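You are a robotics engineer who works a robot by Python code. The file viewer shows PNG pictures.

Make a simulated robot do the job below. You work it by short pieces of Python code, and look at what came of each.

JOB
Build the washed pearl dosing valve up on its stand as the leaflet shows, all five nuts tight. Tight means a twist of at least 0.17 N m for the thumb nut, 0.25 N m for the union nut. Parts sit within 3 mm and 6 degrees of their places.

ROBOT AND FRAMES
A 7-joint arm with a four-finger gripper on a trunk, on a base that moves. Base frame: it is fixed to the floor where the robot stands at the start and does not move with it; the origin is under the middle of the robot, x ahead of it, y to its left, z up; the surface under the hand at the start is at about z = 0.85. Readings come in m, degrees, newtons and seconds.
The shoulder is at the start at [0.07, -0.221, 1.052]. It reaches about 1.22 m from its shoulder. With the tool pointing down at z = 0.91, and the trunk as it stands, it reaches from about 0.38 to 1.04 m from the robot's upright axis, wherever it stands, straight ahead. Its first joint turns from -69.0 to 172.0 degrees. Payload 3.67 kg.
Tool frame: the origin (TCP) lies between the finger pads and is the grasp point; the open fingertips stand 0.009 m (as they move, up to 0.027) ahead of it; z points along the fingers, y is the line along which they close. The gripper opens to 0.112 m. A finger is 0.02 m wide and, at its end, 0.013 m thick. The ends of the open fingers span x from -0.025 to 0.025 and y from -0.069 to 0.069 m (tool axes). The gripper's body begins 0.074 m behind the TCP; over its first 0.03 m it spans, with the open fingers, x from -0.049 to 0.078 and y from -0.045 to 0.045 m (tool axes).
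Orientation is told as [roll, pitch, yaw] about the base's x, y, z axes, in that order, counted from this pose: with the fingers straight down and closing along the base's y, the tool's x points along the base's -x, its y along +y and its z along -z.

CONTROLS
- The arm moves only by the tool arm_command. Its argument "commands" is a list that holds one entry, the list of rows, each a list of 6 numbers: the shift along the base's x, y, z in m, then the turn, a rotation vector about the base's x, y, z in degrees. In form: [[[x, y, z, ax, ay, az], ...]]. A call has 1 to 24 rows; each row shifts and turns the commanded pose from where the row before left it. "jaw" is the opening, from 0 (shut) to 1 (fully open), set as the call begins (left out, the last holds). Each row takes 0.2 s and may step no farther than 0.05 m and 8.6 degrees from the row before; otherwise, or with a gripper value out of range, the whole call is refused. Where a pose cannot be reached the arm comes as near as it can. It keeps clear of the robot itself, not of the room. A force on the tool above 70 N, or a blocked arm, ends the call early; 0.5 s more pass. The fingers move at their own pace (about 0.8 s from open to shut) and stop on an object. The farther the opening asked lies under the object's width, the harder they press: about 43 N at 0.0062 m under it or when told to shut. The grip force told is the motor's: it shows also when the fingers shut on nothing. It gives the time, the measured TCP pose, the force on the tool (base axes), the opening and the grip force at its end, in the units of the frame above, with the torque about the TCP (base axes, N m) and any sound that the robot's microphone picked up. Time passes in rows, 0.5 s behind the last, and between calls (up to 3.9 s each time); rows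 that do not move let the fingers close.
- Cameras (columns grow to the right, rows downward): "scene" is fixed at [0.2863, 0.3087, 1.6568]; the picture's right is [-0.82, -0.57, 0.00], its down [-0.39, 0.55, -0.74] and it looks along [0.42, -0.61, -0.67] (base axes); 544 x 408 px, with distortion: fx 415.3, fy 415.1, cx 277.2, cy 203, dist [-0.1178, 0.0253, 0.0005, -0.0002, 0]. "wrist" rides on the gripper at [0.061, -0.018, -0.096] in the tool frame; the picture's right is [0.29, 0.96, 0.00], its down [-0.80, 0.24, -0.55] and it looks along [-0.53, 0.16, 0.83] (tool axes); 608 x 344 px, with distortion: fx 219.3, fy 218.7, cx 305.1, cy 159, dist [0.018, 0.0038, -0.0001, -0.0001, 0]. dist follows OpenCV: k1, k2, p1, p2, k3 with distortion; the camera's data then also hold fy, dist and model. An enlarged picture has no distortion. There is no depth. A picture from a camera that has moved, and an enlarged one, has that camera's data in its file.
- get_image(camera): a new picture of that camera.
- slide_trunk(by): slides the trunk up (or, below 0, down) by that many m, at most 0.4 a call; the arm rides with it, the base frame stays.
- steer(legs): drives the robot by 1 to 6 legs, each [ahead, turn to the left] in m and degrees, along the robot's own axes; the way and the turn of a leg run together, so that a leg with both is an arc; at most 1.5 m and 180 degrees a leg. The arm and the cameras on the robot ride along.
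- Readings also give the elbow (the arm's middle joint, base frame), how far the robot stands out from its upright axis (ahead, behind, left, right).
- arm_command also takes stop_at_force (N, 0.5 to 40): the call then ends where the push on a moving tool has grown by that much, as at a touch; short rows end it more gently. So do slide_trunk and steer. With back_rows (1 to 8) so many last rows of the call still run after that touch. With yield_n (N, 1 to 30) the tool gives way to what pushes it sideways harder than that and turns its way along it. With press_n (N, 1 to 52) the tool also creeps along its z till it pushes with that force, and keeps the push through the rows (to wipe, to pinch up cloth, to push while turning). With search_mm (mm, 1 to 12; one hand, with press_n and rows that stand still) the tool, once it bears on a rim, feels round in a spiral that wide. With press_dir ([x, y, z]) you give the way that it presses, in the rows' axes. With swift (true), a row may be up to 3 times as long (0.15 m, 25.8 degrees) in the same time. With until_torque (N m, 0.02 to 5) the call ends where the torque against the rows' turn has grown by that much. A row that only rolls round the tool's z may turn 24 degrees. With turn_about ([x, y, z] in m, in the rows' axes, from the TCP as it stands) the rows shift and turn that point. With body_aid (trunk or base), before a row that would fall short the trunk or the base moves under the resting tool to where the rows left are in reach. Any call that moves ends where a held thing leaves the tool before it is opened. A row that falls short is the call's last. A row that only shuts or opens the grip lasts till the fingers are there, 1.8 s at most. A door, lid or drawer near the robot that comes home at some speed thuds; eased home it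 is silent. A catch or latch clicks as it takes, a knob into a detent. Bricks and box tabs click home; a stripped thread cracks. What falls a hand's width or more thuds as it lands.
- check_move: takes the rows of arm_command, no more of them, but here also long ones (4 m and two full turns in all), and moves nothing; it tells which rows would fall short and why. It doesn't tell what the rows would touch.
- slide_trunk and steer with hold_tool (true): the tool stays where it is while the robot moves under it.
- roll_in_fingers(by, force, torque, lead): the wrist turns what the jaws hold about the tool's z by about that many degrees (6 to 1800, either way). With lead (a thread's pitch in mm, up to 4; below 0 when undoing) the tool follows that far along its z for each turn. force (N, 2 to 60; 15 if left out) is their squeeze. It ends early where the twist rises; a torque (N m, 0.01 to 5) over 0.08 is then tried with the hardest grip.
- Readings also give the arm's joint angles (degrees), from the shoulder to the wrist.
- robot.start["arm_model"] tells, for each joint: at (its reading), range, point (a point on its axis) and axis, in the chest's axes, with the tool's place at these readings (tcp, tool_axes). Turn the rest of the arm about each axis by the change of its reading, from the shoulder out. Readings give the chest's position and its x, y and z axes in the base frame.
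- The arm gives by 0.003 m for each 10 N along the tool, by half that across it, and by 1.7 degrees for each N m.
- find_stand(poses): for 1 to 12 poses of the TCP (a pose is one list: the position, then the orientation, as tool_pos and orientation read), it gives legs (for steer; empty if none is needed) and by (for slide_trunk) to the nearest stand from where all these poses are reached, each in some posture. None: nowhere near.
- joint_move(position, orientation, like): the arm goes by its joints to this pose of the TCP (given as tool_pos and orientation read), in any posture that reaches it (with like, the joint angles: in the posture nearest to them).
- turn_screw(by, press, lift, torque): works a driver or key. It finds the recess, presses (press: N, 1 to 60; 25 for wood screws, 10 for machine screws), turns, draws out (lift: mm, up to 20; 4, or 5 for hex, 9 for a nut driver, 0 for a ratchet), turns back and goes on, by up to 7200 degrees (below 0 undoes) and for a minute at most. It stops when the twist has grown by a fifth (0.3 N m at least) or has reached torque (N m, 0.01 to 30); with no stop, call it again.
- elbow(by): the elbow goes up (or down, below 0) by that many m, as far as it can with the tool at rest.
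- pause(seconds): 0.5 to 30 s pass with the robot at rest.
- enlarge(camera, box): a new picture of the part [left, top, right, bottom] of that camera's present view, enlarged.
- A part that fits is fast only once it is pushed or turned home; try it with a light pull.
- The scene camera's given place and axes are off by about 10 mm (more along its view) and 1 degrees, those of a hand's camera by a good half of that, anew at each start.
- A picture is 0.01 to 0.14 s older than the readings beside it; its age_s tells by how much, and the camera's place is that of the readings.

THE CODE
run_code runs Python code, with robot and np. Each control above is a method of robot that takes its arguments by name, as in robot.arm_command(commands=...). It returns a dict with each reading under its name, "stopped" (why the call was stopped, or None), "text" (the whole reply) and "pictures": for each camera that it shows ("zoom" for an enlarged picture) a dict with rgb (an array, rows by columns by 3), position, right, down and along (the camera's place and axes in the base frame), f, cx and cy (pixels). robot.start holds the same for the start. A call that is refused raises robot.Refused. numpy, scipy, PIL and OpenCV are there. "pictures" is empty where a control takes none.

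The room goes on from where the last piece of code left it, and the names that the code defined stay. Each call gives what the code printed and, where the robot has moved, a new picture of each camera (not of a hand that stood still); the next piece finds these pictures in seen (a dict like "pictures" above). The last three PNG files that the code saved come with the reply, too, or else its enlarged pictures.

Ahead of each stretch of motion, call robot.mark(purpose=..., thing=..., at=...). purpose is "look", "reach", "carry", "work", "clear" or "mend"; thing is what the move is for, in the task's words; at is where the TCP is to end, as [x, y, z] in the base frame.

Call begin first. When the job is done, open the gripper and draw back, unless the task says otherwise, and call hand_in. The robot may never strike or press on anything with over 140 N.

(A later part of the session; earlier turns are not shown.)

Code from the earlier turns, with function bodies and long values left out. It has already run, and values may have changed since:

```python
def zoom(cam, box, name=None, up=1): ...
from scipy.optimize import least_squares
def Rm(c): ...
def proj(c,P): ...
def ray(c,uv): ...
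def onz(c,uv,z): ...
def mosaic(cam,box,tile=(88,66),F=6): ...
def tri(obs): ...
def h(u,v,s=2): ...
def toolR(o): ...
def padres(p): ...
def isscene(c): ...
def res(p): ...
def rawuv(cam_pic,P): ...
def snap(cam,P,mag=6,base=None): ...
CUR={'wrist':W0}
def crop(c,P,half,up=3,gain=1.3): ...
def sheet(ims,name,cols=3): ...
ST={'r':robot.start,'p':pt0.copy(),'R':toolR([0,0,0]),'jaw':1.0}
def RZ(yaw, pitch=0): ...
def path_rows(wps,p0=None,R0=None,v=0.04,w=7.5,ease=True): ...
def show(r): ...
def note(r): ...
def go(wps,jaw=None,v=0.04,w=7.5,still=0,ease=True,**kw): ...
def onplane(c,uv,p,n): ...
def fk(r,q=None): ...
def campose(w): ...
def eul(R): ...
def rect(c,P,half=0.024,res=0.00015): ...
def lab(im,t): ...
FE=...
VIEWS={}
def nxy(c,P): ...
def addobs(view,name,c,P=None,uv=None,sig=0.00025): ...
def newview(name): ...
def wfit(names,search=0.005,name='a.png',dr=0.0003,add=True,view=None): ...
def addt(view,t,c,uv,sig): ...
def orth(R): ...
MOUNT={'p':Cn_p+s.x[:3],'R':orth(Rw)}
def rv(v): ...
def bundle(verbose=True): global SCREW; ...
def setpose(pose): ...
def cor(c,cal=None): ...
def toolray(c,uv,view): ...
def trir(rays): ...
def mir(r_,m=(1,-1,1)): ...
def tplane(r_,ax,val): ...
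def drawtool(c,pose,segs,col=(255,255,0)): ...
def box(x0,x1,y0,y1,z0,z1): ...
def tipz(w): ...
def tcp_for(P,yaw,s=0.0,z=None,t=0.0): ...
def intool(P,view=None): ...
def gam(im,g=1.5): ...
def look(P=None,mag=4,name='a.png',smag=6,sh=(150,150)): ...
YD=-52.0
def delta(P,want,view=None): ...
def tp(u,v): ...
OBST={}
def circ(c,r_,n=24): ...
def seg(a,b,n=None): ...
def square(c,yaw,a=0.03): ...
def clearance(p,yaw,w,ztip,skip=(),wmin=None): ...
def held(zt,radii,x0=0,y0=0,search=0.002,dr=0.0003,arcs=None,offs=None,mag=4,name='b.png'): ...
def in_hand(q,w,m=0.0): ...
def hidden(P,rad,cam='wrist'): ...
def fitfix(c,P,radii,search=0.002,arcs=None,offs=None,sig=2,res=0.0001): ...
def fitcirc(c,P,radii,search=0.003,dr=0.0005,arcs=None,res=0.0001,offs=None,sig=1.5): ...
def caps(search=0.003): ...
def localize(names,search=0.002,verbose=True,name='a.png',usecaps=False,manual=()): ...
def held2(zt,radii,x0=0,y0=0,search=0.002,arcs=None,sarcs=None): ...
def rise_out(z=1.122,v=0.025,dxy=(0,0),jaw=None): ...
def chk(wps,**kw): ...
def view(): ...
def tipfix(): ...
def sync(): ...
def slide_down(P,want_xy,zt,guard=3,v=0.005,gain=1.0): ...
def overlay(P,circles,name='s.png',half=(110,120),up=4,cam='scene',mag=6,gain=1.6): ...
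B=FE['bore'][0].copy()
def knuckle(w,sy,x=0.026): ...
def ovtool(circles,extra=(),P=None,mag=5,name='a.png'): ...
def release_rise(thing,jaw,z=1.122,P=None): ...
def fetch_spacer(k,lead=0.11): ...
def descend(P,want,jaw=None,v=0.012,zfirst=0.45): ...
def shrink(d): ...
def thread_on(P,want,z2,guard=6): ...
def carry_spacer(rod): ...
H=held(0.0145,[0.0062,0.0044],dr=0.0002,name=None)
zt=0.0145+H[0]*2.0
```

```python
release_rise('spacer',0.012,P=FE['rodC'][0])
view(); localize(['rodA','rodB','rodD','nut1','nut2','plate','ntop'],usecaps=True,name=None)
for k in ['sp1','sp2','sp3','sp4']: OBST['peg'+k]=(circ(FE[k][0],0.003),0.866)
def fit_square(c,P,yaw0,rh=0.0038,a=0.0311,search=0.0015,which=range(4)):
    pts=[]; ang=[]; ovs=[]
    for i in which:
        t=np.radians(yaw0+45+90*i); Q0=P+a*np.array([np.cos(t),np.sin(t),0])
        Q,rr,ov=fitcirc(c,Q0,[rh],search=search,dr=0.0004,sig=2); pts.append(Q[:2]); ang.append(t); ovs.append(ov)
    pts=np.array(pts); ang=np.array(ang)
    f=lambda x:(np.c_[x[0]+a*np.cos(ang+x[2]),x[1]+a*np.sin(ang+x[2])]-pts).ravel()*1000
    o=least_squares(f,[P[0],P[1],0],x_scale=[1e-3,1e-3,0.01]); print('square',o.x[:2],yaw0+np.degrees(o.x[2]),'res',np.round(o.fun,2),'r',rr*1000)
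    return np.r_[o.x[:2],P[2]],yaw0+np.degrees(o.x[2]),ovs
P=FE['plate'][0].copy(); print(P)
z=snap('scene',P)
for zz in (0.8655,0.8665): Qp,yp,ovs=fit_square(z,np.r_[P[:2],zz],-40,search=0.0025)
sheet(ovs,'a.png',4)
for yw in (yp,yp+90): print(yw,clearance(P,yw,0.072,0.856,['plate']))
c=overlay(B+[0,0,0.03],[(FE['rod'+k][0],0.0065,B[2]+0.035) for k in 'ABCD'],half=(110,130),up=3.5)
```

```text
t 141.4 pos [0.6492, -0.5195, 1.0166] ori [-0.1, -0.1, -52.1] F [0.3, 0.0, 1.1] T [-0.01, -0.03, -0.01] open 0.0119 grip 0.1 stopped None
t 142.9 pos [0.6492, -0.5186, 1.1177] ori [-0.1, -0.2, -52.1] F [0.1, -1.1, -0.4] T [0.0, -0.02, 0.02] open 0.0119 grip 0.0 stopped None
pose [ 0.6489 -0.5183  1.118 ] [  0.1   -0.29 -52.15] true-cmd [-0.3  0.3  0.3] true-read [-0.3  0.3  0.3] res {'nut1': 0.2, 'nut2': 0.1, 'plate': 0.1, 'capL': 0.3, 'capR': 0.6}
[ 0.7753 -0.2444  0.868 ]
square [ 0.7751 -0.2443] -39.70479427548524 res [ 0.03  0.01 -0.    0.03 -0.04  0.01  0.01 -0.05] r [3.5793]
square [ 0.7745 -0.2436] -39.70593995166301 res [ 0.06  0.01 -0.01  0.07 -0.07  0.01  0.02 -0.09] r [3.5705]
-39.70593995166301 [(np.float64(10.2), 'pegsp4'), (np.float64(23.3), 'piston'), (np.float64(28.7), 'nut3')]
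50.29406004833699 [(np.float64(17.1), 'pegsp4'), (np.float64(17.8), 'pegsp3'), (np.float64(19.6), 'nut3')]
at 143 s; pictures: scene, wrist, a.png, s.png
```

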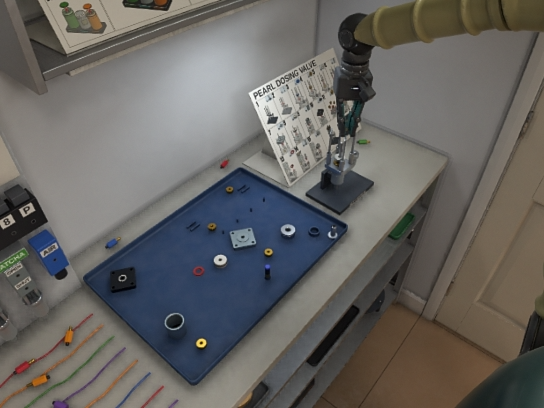

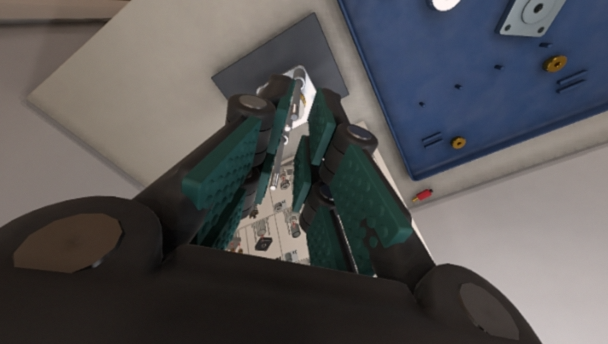

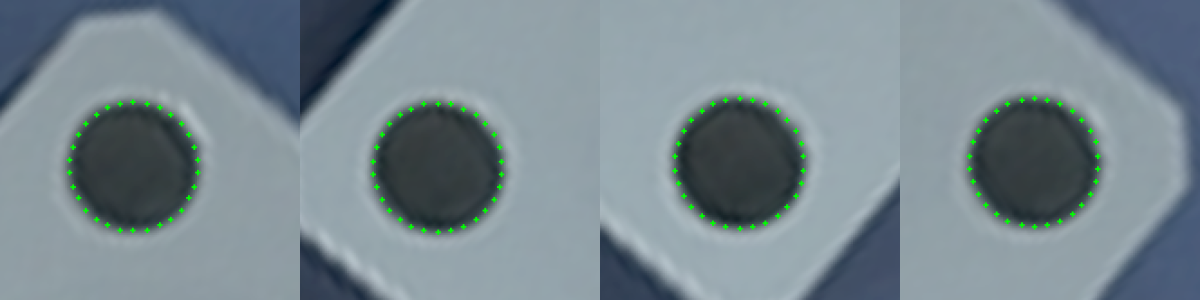

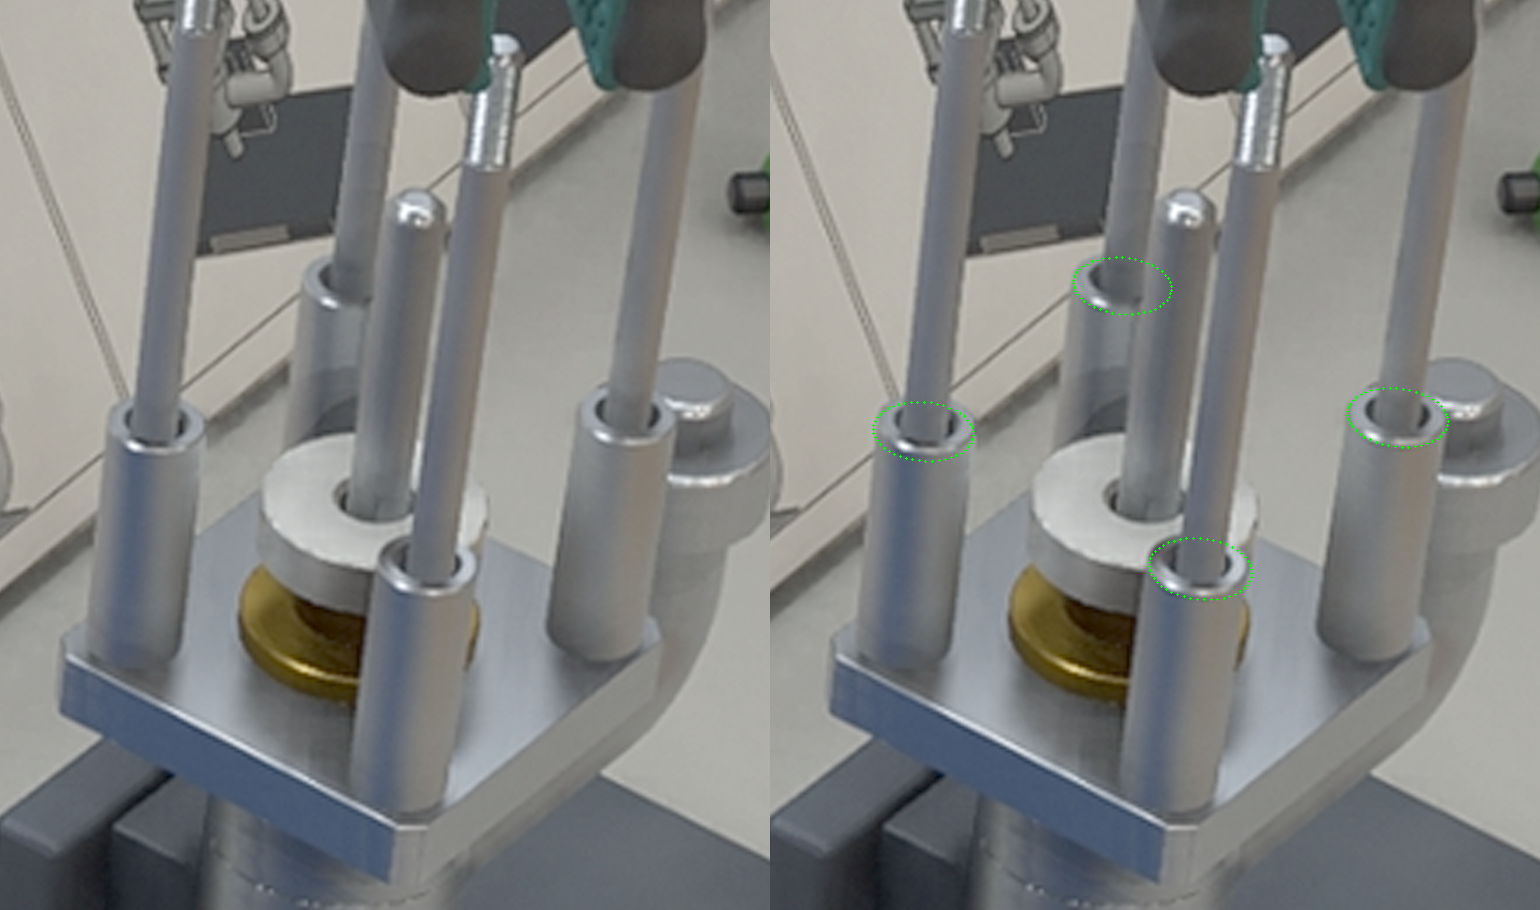

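```python
sync(); YP=-39.7
pb=np.array([0.7752,-0.2443,0.8655])
robot.mark(purpose='reach',thing='grey plate',at=[0.775,-0.244,0.882])
p0=ST['p'].copy()
wps=[(p0+[0.03,0.07,0.004],None),([0.755,-0.30,1.02],RZ(YP)),([0.773,-0.25,0.95],None),([pb[0],pb[1],0.915],None)]
assert chk(wps,v=0.04); go(wps,v=0.04,jaw=0.072,still=1)
view(); localize(['plate','nut3','union','nut2','nut1','piston','red'],search=0.003,usecaps=True)
z=snap('wrist',pb,mag=2.6); Qp,yp,ovs=fit_square(z,pb,YP,rh=0.0036); print(intool(Qp)*1000, yp-eul(VIEWS[CUR['name']]['pose'][1])[2])
```

```text
11 every row is in reach
t 145.7 pos [0.7763, -0.2439, 0.918] ori [-0.1, -0.2, -39.9] F [-0.6, 0.6, -0.5] T [0.0, -0.01, 0.0] open 0.0719 grip 0.1 stopped None
pose [ 0.7754 -0.244   0.9177] [ -0.06  -0.23 -39.99] true-cmd [0.2 0.3 2.7] true-read [-0.9 -0.1 -0.3] res {'plate': 0.5, 'union': 0.4, 'piston': 0.3, 'red': 0.1, 'capL': 0.6, 'capR': 0.9}
square [ 0.7751 -0.2444] -39.69222896166538 res [ 0.08  0.02 -0.    0.07 -0.07 -0.02 -0.01 -0.07] r [3.6535]
[ 0.1643 -0.4504 52.1949] 0.29634241191374144
at 146 s; pictures: scene, wrist, a.png
```

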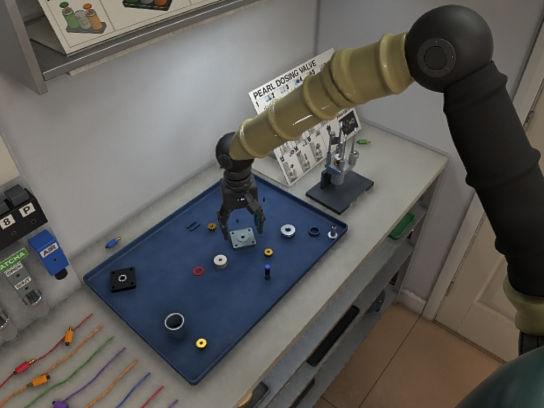

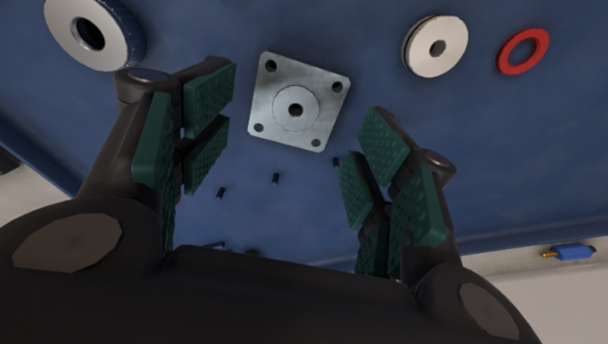

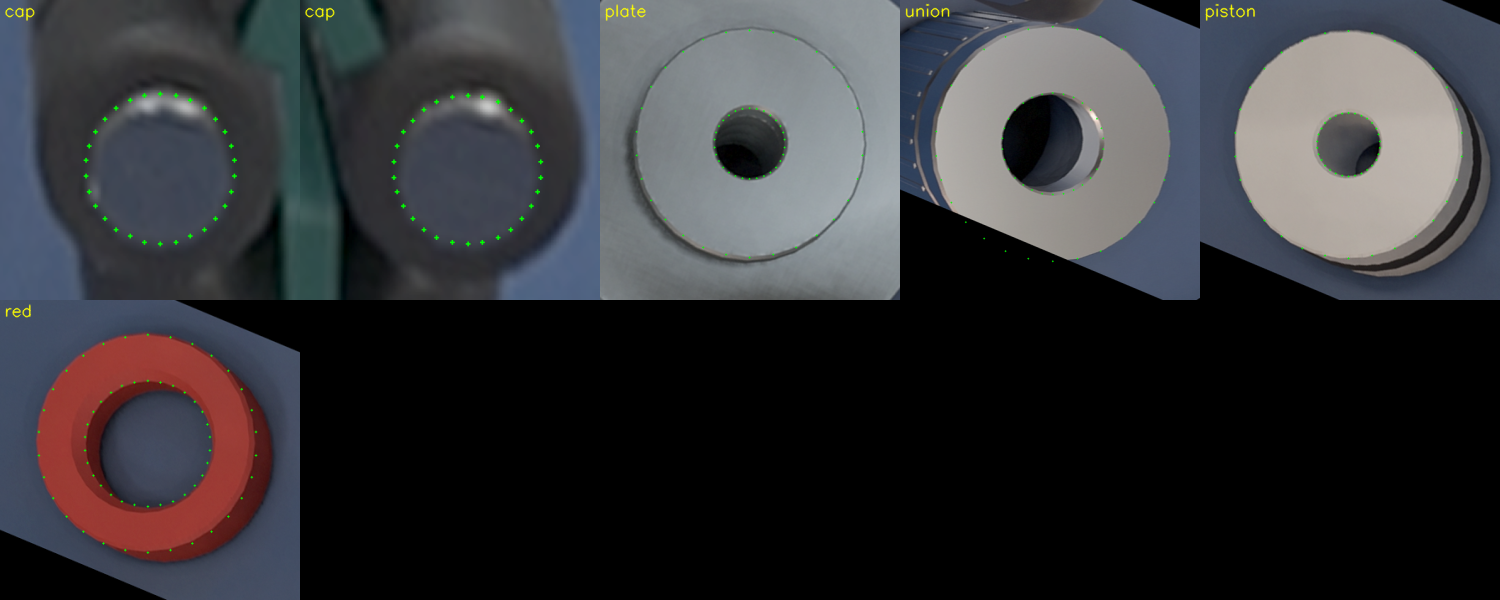

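```python
def resync_R():
    ST['R']=VIEWS[CUR['name']]['pose'][1].copy()
sync(); d=delta(Qp,[0,0,0.0162]); p0=ST['p'].copy(); resync_R()
r=go([(p0+[d[0]*0.6,d[1]*0.6,d[2]*0.5],RZ(YP)),(p0+[d[0]*0.6,d[1]*0.6,d[2]],None)],v=0.012,jaw=0.068)
r=go([(ST['p'],None)],jaw=0.057,still=1)
def toolcam(z):
    c=dict(z); F=np.diag([-1,1,-1.]); c['position']=F@MOUNT['p']; c['right'],c['down'],c['along']=MOUNT['R']@F; return c
def held_square(zt,rh=0.0036,x0=0):
    p,R=VIEWS[CUR['name']]['pose']; z=toolcam(snap('wrist',p+R@np.array([0,0,zt]),mag=2.0))
    def f(x,pts): 
        ang=np.radians(45+90*np.arange(4))+x[3]; o=np.array([x[0],x[1],-x[2]])+0.0311*np.c_[np.cos(ang),np.sin(ang),0*ang]
        return (proj(z,o)-pts).ravel()
    pts=[]; ovs=[]
    for i in range(4):
        t=np.radians(45+90*i); Q0=np.array([-x0+0.0311*np.cos(t),0.0311*np.sin(t),-zt]); Q,rr,ov=fitcirc(z,Q0,[rh],search=0.002,dr=0.0003,sig=2.5); pts.append(proj(z,Q)[0]); ovs.append(ov)
    o=least_squares(f,[0,0,zt,0],args=(np.array(pts),),x_scale=[1e-3,1e-3,1e-3,1e-2],loss='soft_l1'); sheet(ovs,'b.png',4)
    H=np.array([-o.x[0],o.x[1],o.x[2]]); print('held square',H*1000,'yaw',np.degrees(o.x[3]),'res',np.round(o.fun,1)); return H,np.degrees(o.x[3])
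view(); H,hy=held_square(0.016)
```

```text
t 146.9 pos [0.7746, -0.2449, 0.8803] ori [-0.1, 0.1, -39.5] F [-0.4, 0.0, 0.9] T [-0.01, 0.03, -0.02] open 0.068 grip 0.0 stopped None
t 147.7 pos [0.775, -0.2439, 0.8805] ori [-0.2, 0.1, -39.5] F [0.9, 0.8, 0.7] T [-0.03, 0.0, -0.05] open 0.0593 grip 13.2 stopped None
held square [-0.7001 -0.1073 16.1963] yaw -0.05155044784511538 res [ 0.  -0.2  0.1  0.1 -0.   0.1 -0.1  0. ]
at 148 s; pictures: scene, wrist, b.png
```

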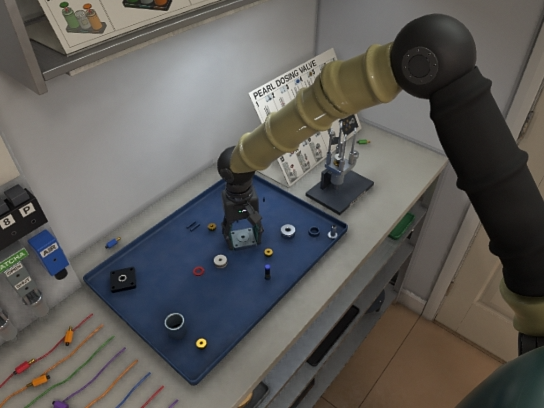

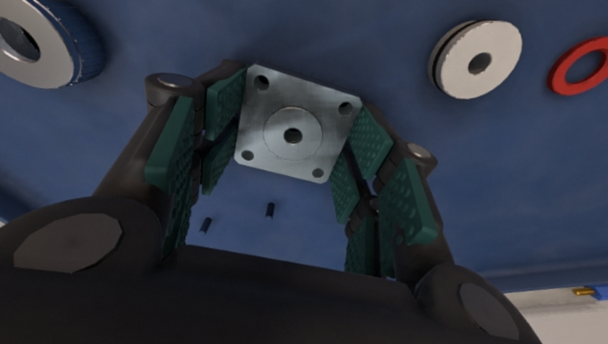

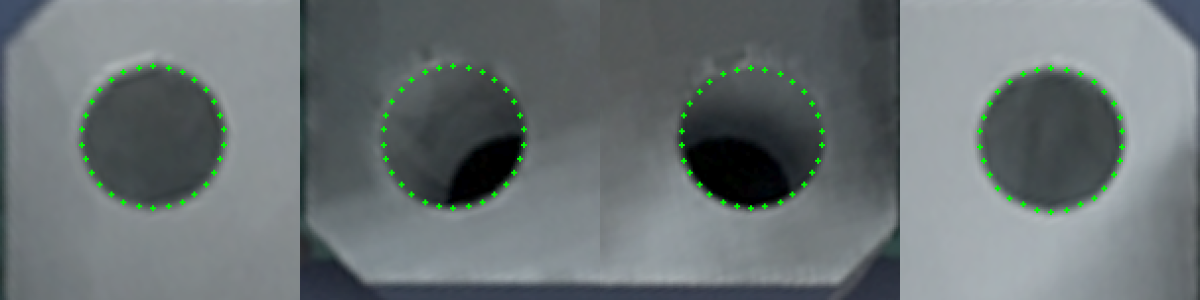

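```python
del OBST['plate']
RC=np.mean([FE['rod'+k][0] for k in 'ABCD'],0); v_=(FE['rodA'][0]-FE['rodC'][0])+(FE['rodB'][0]-FE['rodD'][0]); YS=np.degrees(np.arctan2(v_[1],v_[0])); print(RC,YS)
def carry_to(P,yaw,zh,thing,zend,s=(0,0),ztop=None,v=0.038):
    N=np.array(P,float)-RZ(yaw)@np.array([s[0],s[1],0]); ztop=ztop or zh+0.018
    robot.mark(purpose='carry',thing=thing,at=[float(N[0]),float(N[1]),zend])
    p0=ST['p'].copy(); u=np.r_[(p0-N)[:2],0]; u/=np.linalg.norm(u); y0=eul(ST['R'])[2]
    wps=[(p0+[0,0,0.045],None),(p0-0.03*u+[0,0,0.11],RZ(y0+0.2*(yaw-y0))),(np.r_[N[:2],ztop-0.012]+0.14*u,RZ(y0+0.85*(yaw-y0))),(np.r_[N[:2],ztop+0.003]+0.06*u,RZ(yaw)),([N[0],N[1],ztop],None),([N[0],N[1],zh],None)]
    assert chk(wps,v=v); return go(wps,v=v,still=1)
r=carry_to(RC,YS,1.115,'grey plate',1.03,s=H[:2])
view(); H,hy=held_square(0.0162)
localize(['port','union','nut3','piston','red','nut2','nut1','pin','tail','rodC','rodD'],usecaps=True)
print('rods',intool(RC)*1000); wc,sc=look(RC+[0,0,0.008],mag=2,smag=6)
```

```text
[ 0.6676 -0.5434  1.0811] -7.00416206877467
14 every row is in reach
t 151.0 pos [0.667, -0.5438, 1.1133] ori [0.1, 0.2, -6.9] F [0.0, 0.7, -0.9] T [0.01, -0.01, -0.01] open 0.0593 grip 13.5 stopped None
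held square [-0.7862 -0.0778 16.1732] yaw -0.07538215359816573 res [-0.1 -0.2  0.1 -0.1  0.1  0.1 -0.1  0.1]
pose [ 0.6666 -0.5439  1.1125] [ 0.04  0.09 -6.97] true-cmd [-0.3 -0.6 -2.5] true-read [-0.4 -0.1 -0.8] res {'union': 0.9, 'nut3': 0.1, 'piston': 0.1, 'red': 0.2, 'nut2': 0.7, 'pin': 0.6, 'tail': 0.7, 'rodC': 0.5, 'rodD': 10.6}
rods [-0.9408  0.5427 31.379 ]
at 151 s; pictures: scene, wrist, a.png, w.png, s.png
```

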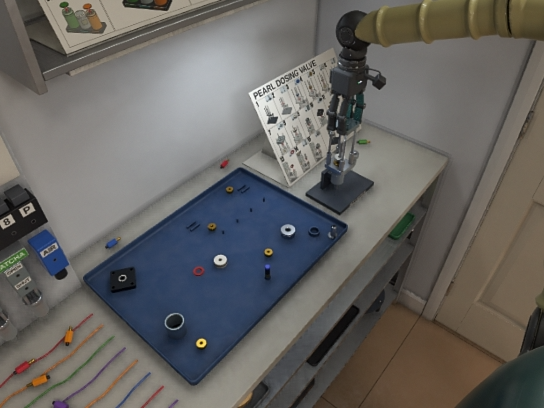

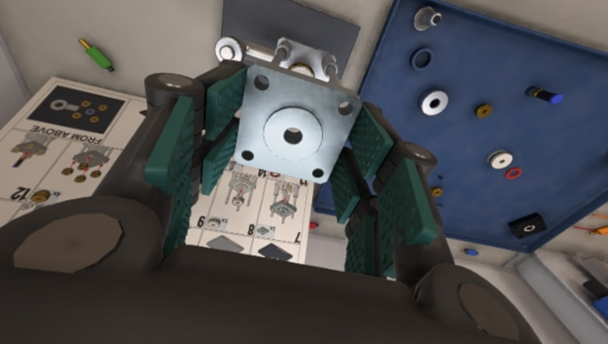

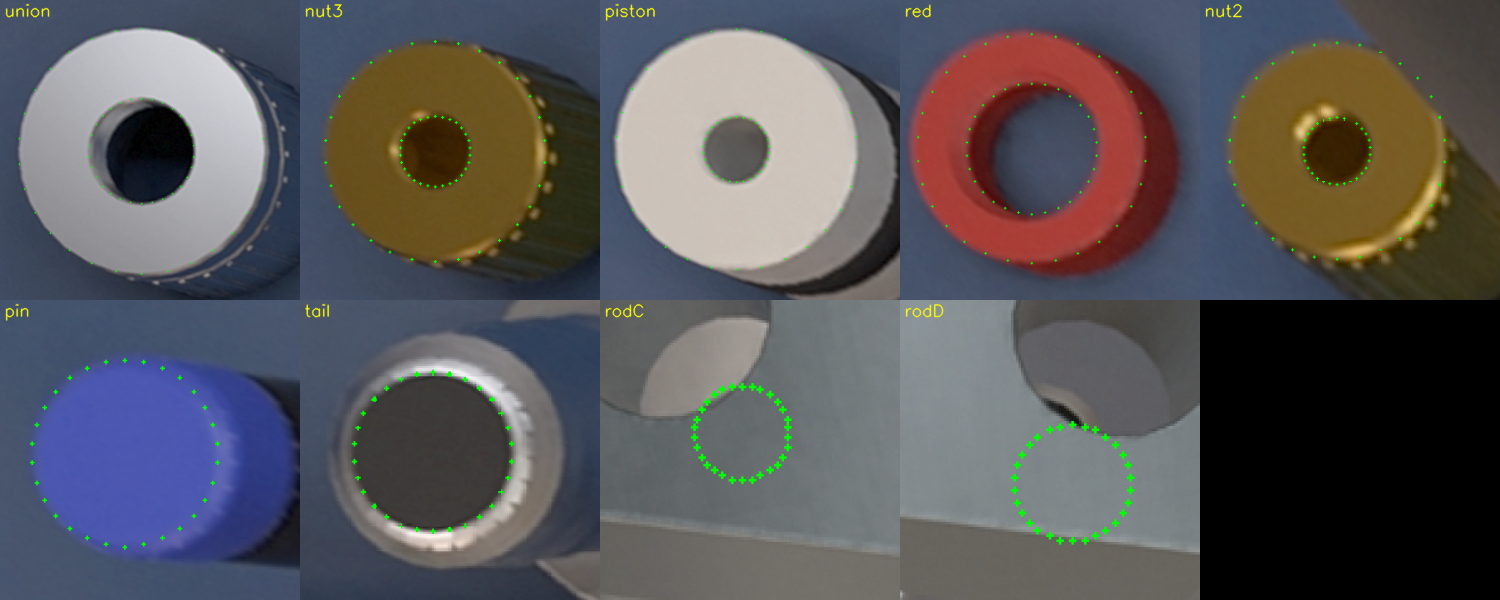

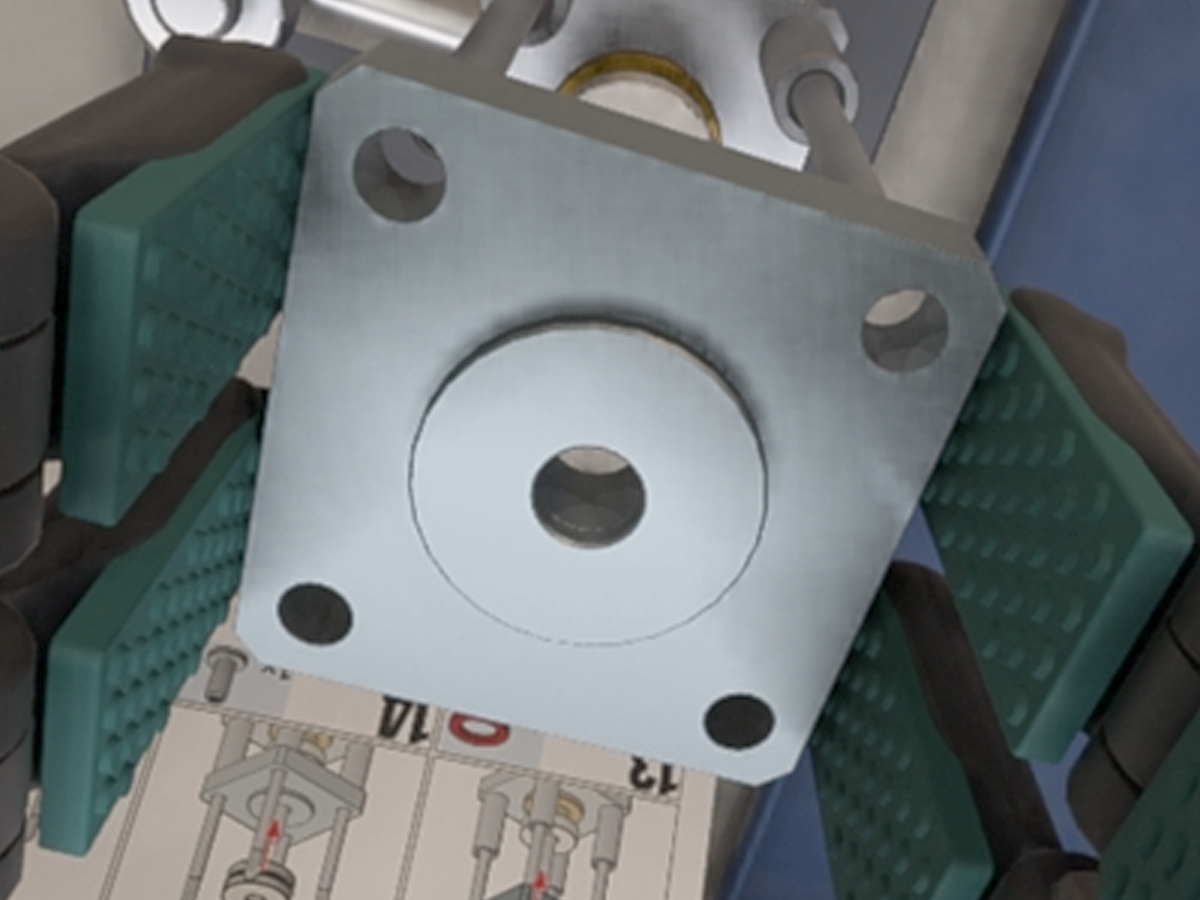

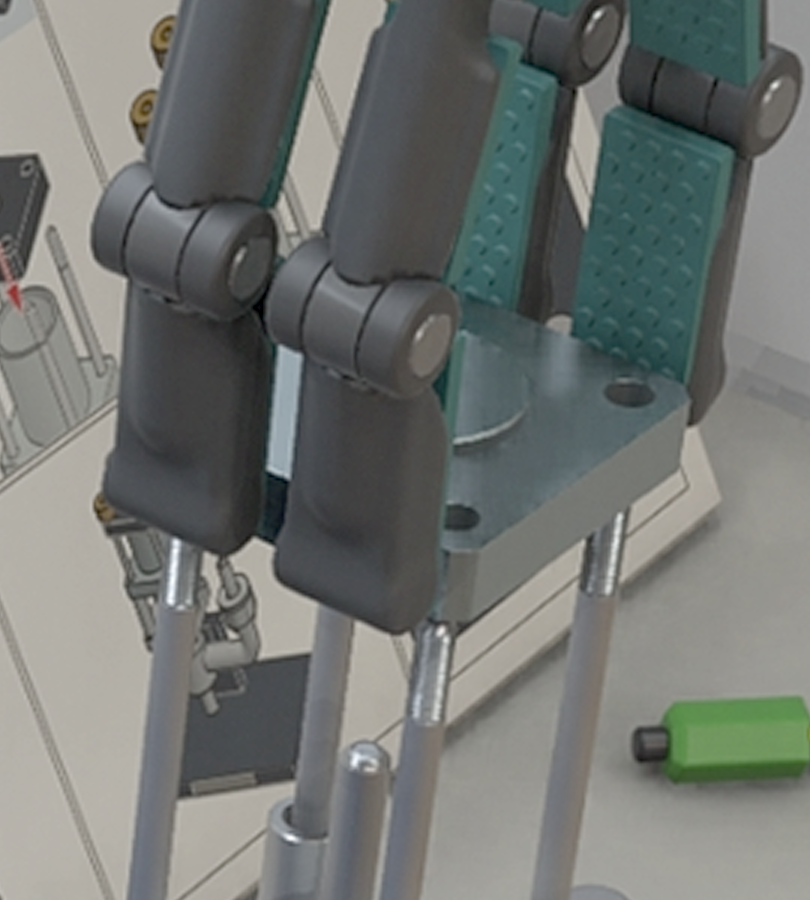

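```python
_caps=caps; EXTRA=[]
def caps(search=0.003):
    out,ovs=_caps(search); p,R=VIEWS[CUR['name']]['pose']
    for t,radii in EXTRA:
        P=p+R@np.array(t); z=snap('scene',P); Q,rr,ov=fitcirc(z,P,radii,search=0.003,dr=0.0002,sig=3); out.append((tuple(t),nxy(z,Q))); ovs.append(lab(ov,'held'))
    return out,ovs
EXTRA=[(H+[0.022,-0.022,0],[0.0036])]
localize(['union','nut3','piston','red','pin','tail'],usecaps=True)
print('rods',intool(RC)*1000,'plate',H*1000)
```

```text
pose [ 0.6671 -0.5443  1.1129] [ 0.04  0.2  -6.94] true-cmd [ 0.2 -1.1 -2.1] true-read [ 0.1 -0.5 -0.4] res {'union': 0.4, 'nut3': 0.1, 'piston': 0.1, 'red': 0.1, 'pin': 0.1, 'tail': 0.3, 'capL': 0.1}
rods [-0.4483  0.9633 31.8007] plate [-0.7862 -0.0778 16.1732]
at 151 s; pictures: a.png
```

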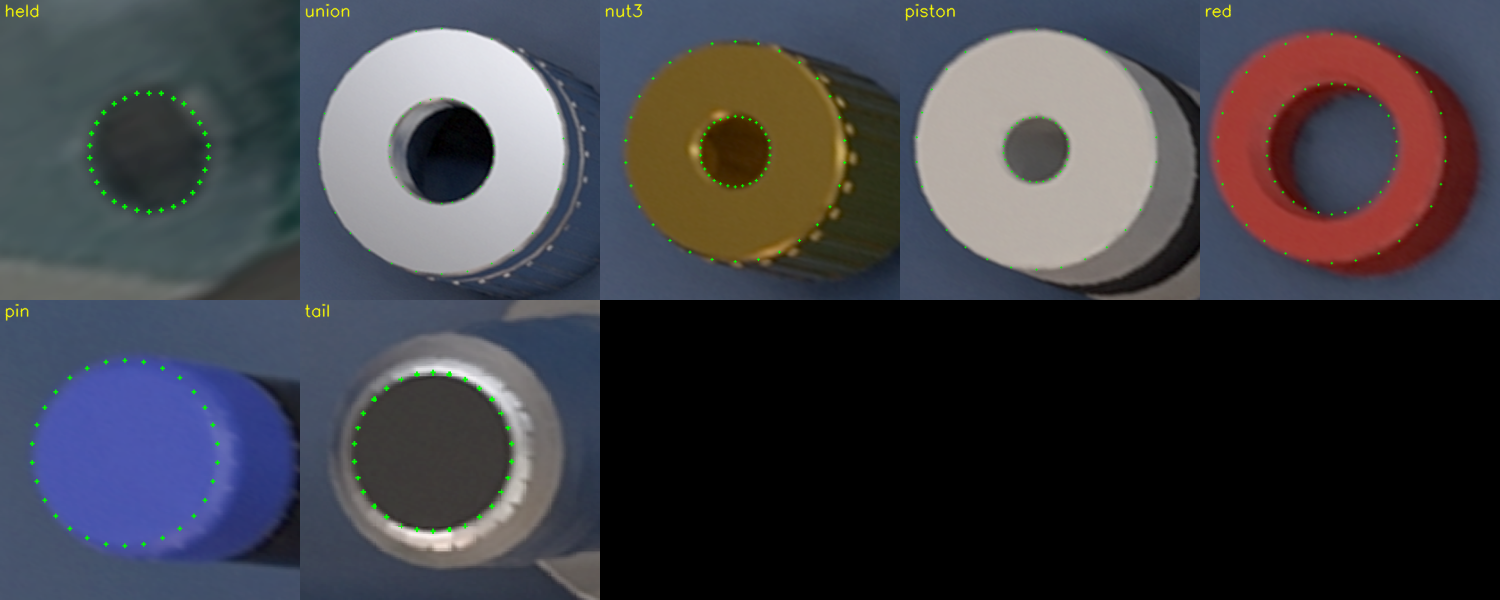

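```python
r=thread_on(RC,H[:2],1.027,guard=8)
view(); localize(['union','nut3','piston','red','pin','tail','rodC','rodD','port'],usecaps=True)
print('rods',intool(RC)*1000); wc,sc=look(None,mag=2,smag=5,sh=(160,190))
```

```text
need [-0.2097  1.0743  0.    ] shift [-0.1216  0.6231  0.    ]
t 155.3 pos [0.6664, -0.5432, 1.0306] ori [-0.1, 0.0, -7.0] F [-1.2, -0.7, 2.7] T [-0.12, -0.04, -0.07] open 0.0593 grip 13.7 stopped None
pose [ 0.6665 -0.5426  1.0309] [-0.19  0.03 -7.05] true-cmd [-0.4  0.7  3.9] true-read [0.1 0.6 0.3] res {'union': 0.9, 'nut3': 0.4, 'piston': 0.4, 'red': 0.3, 'tail': 0.4, 'capL': 0.1}
rods [ -1.1029  -0.8758 -50.1856]
at 155 s; pictures: scene, wrist, a.png, w.png, s.png
```

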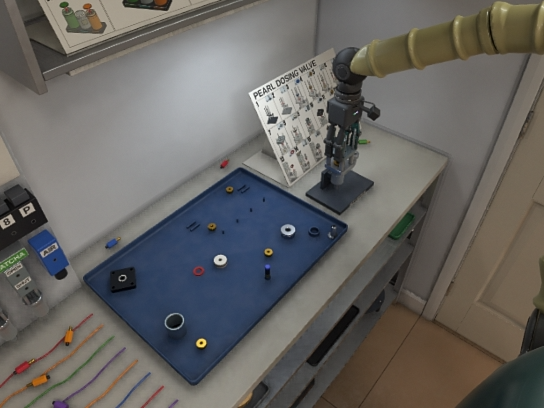

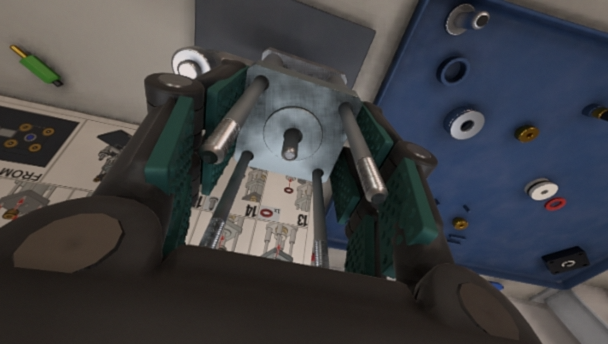

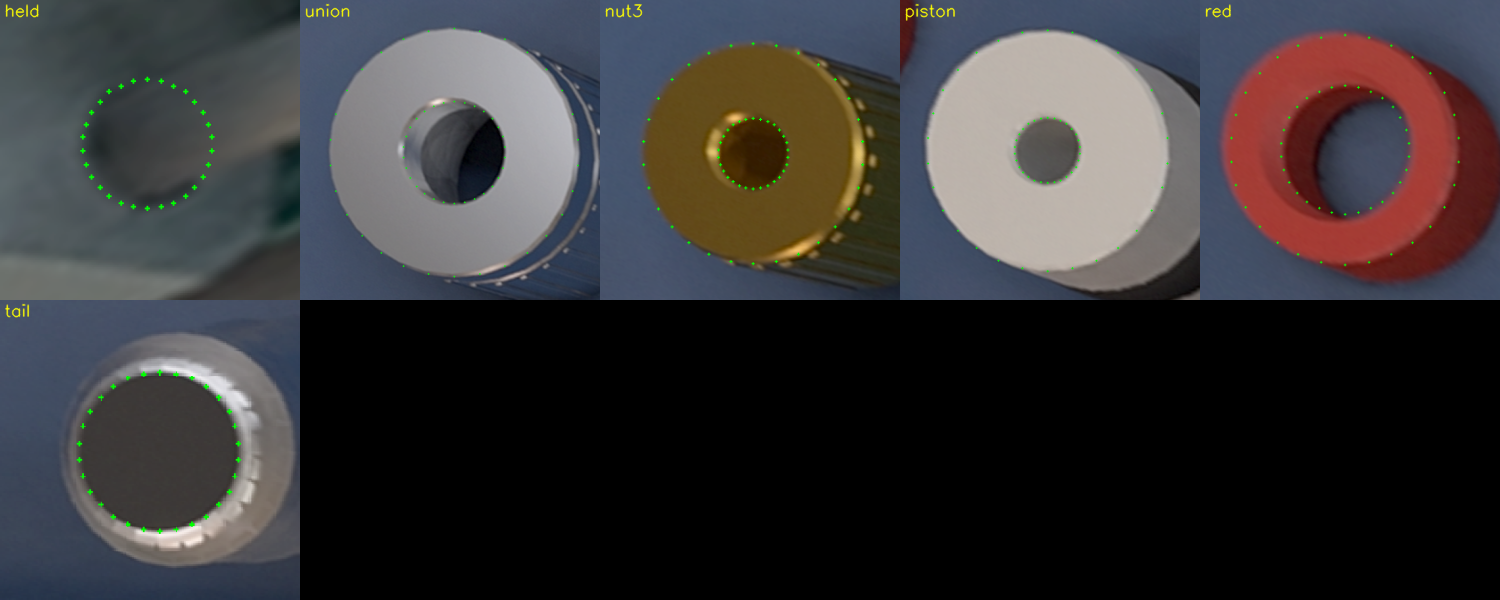

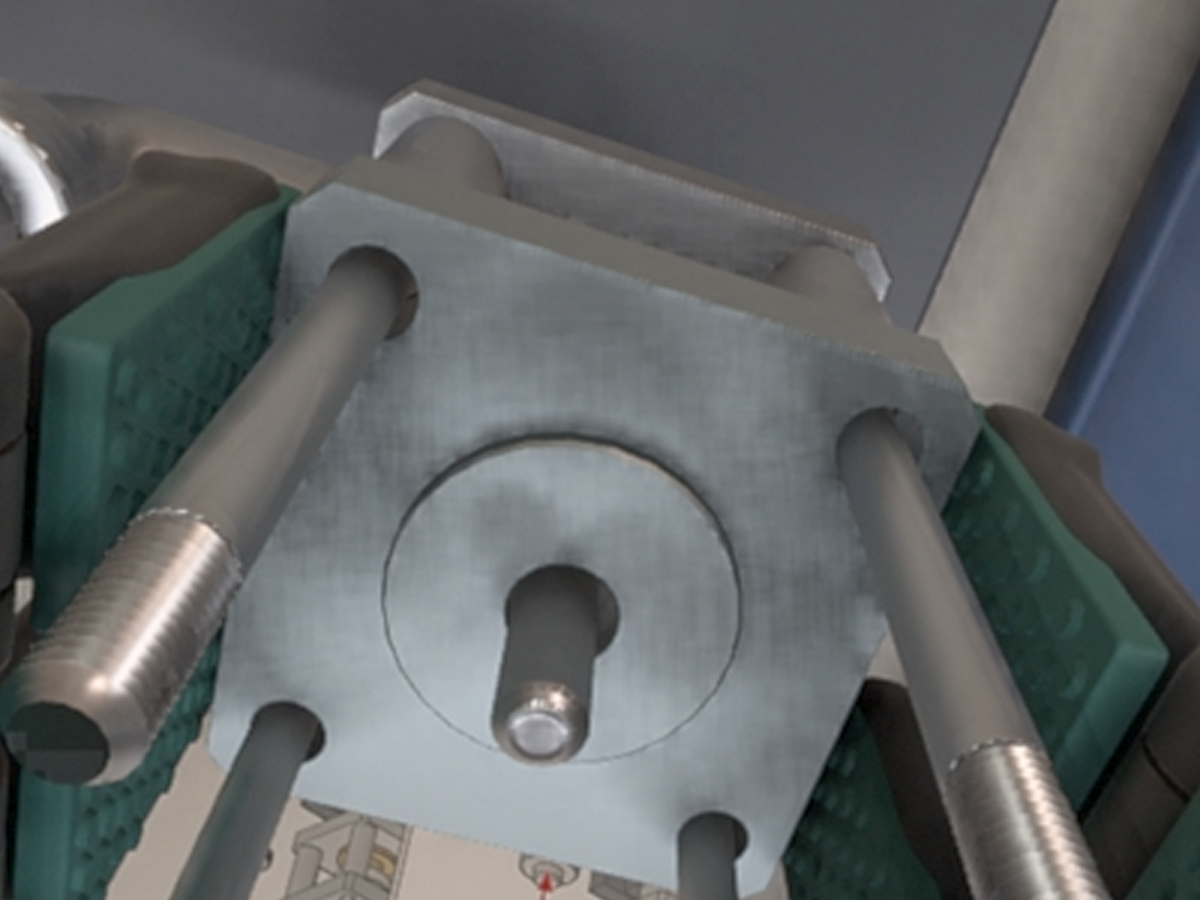

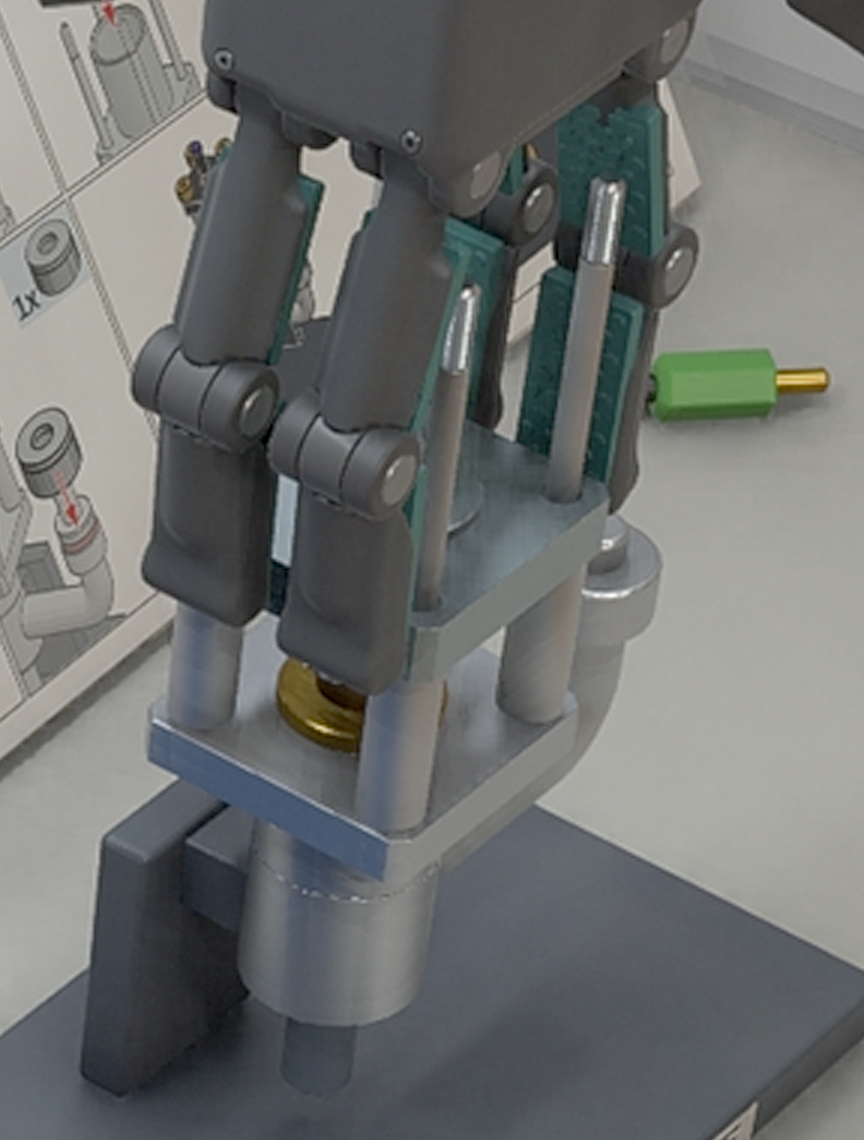

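```python
EXTRA=[]
release_rise('grey plate',0.068,P=RC,z=1.12)
view(); localize(['rodA','rodB','rodC','rodD','union','nut3','piston','red','tail','port'],name=None); NT=tipfix()
z=snap('wrist',np.r_[RC[:2],1.0168],mag=3); Q,rr,ov=fitcirc(z,np.r_[RC[:2],1.0168],[0.016],dr=0.0003,sig=2); print('boss',(Q-RC)*1000,rr); BOSS=Q
c=overlay(np.r_[RC[:2],1.015],[(Q,0.016,1.0168)]+[(FE['rod'+k][0],0.0036,1.0142) for k in 'ABCD'],half=(110,110),up=3.5)
FE['ntop'][0]=NT
pb=FE['piston'][0].copy(); print(pb,clearance(pb,YD,0.042,0.857,['piston']))
sync(); resync_R()
robot.mark(purpose='reach',thing='piston',at=[float(pb[0]),float(pb[1]),0.886])
p0=ST['p'].copy()
wps=[(p0+[0.025,0.10,0.006],RZ(-15)),([0.76,-0.22,1.01],RZ(YD)),([0.772,-0.16,0.945],None),([pb[0],pb[1],0.915],None)]
assert chk(wps,v=0.04); go(wps,v=0.04,jaw=0.042,still=1)
view(); localize(['piston','nut3','union','nut2','nut1','red','cap'],search=0.003,usecaps=True)
print(intool(FE['piston'][0])*1000)
```

```text
t 156.4 pos [0.6663, -0.5426, 1.0297] ori [0.0, 0.0, -7.0] F [0.5, -0.2, -0.4] T [0.03, 0.0, -0.01] open 0.0681 grip 0.0 stopped None
t 157.9 pos [0.6679, -0.5431, 1.1173] ori [0.0, 0.0, -7.0] F [1.1, 0.0, -0.8] T [-0.02, 0.01, -0.02] open 0.0681 grip 0.0 stopped None
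pose [ 0.668  -0.5432  1.1183] [-0.11 -0.02 -7.02] true-cmd [ 0.1 -0.1  1. ] true-read [ 0.1 -0.1  1. ] res {'rodA': 0.5, 'rodB': 0.4, 'rodC': 0.7, 'rodD': 0.2, 'union': 0.5, 'nut3': 0.2, 'piston': 0.1, 'red': 0.2, 'tail': 0.1, 'port': 0.5}
tip [ 0.6681 -0.5434  1.0366] moved [-0.3237  0.1768  0.    ] from bore [ 0.4844  0.0569 69.7648]
boss [  0.2997   0.1533 -64.3014] [0.0159]
[ 0.7737 -0.1533  0.8671] [(np.float64(5.4), 'red'), (np.float64(68.6), 'pin'), (np.float64(72.4), 'pegsp4')]
14 every row is in reach
t 161.6 pos [0.7747, -0.1552, 0.9131] ori [0.2, 0.2, -51.9] F [-0.1, 0.6, 0.7] T [-0.01, -0.03, 0.0] open 0.0419 grip 0.0 stopped None
pose [ 0.7737 -0.1544  0.9143] [  0.17   0.14 -51.86] true-cmd [ 0.1 -1.1 -0.7] true-read [-1.   0.8  1.2] res {'piston': 0.4, 'nut3': 0.6, 'union': 0.1, 'nut2': 0.4, 'red': 0.1, 'capL': 0.8, 'capR': 1.0}
[ 0.8128  0.52   47.1668]
at 162 s; pictures: scene, wrist, b.png, s.png, a.png
```

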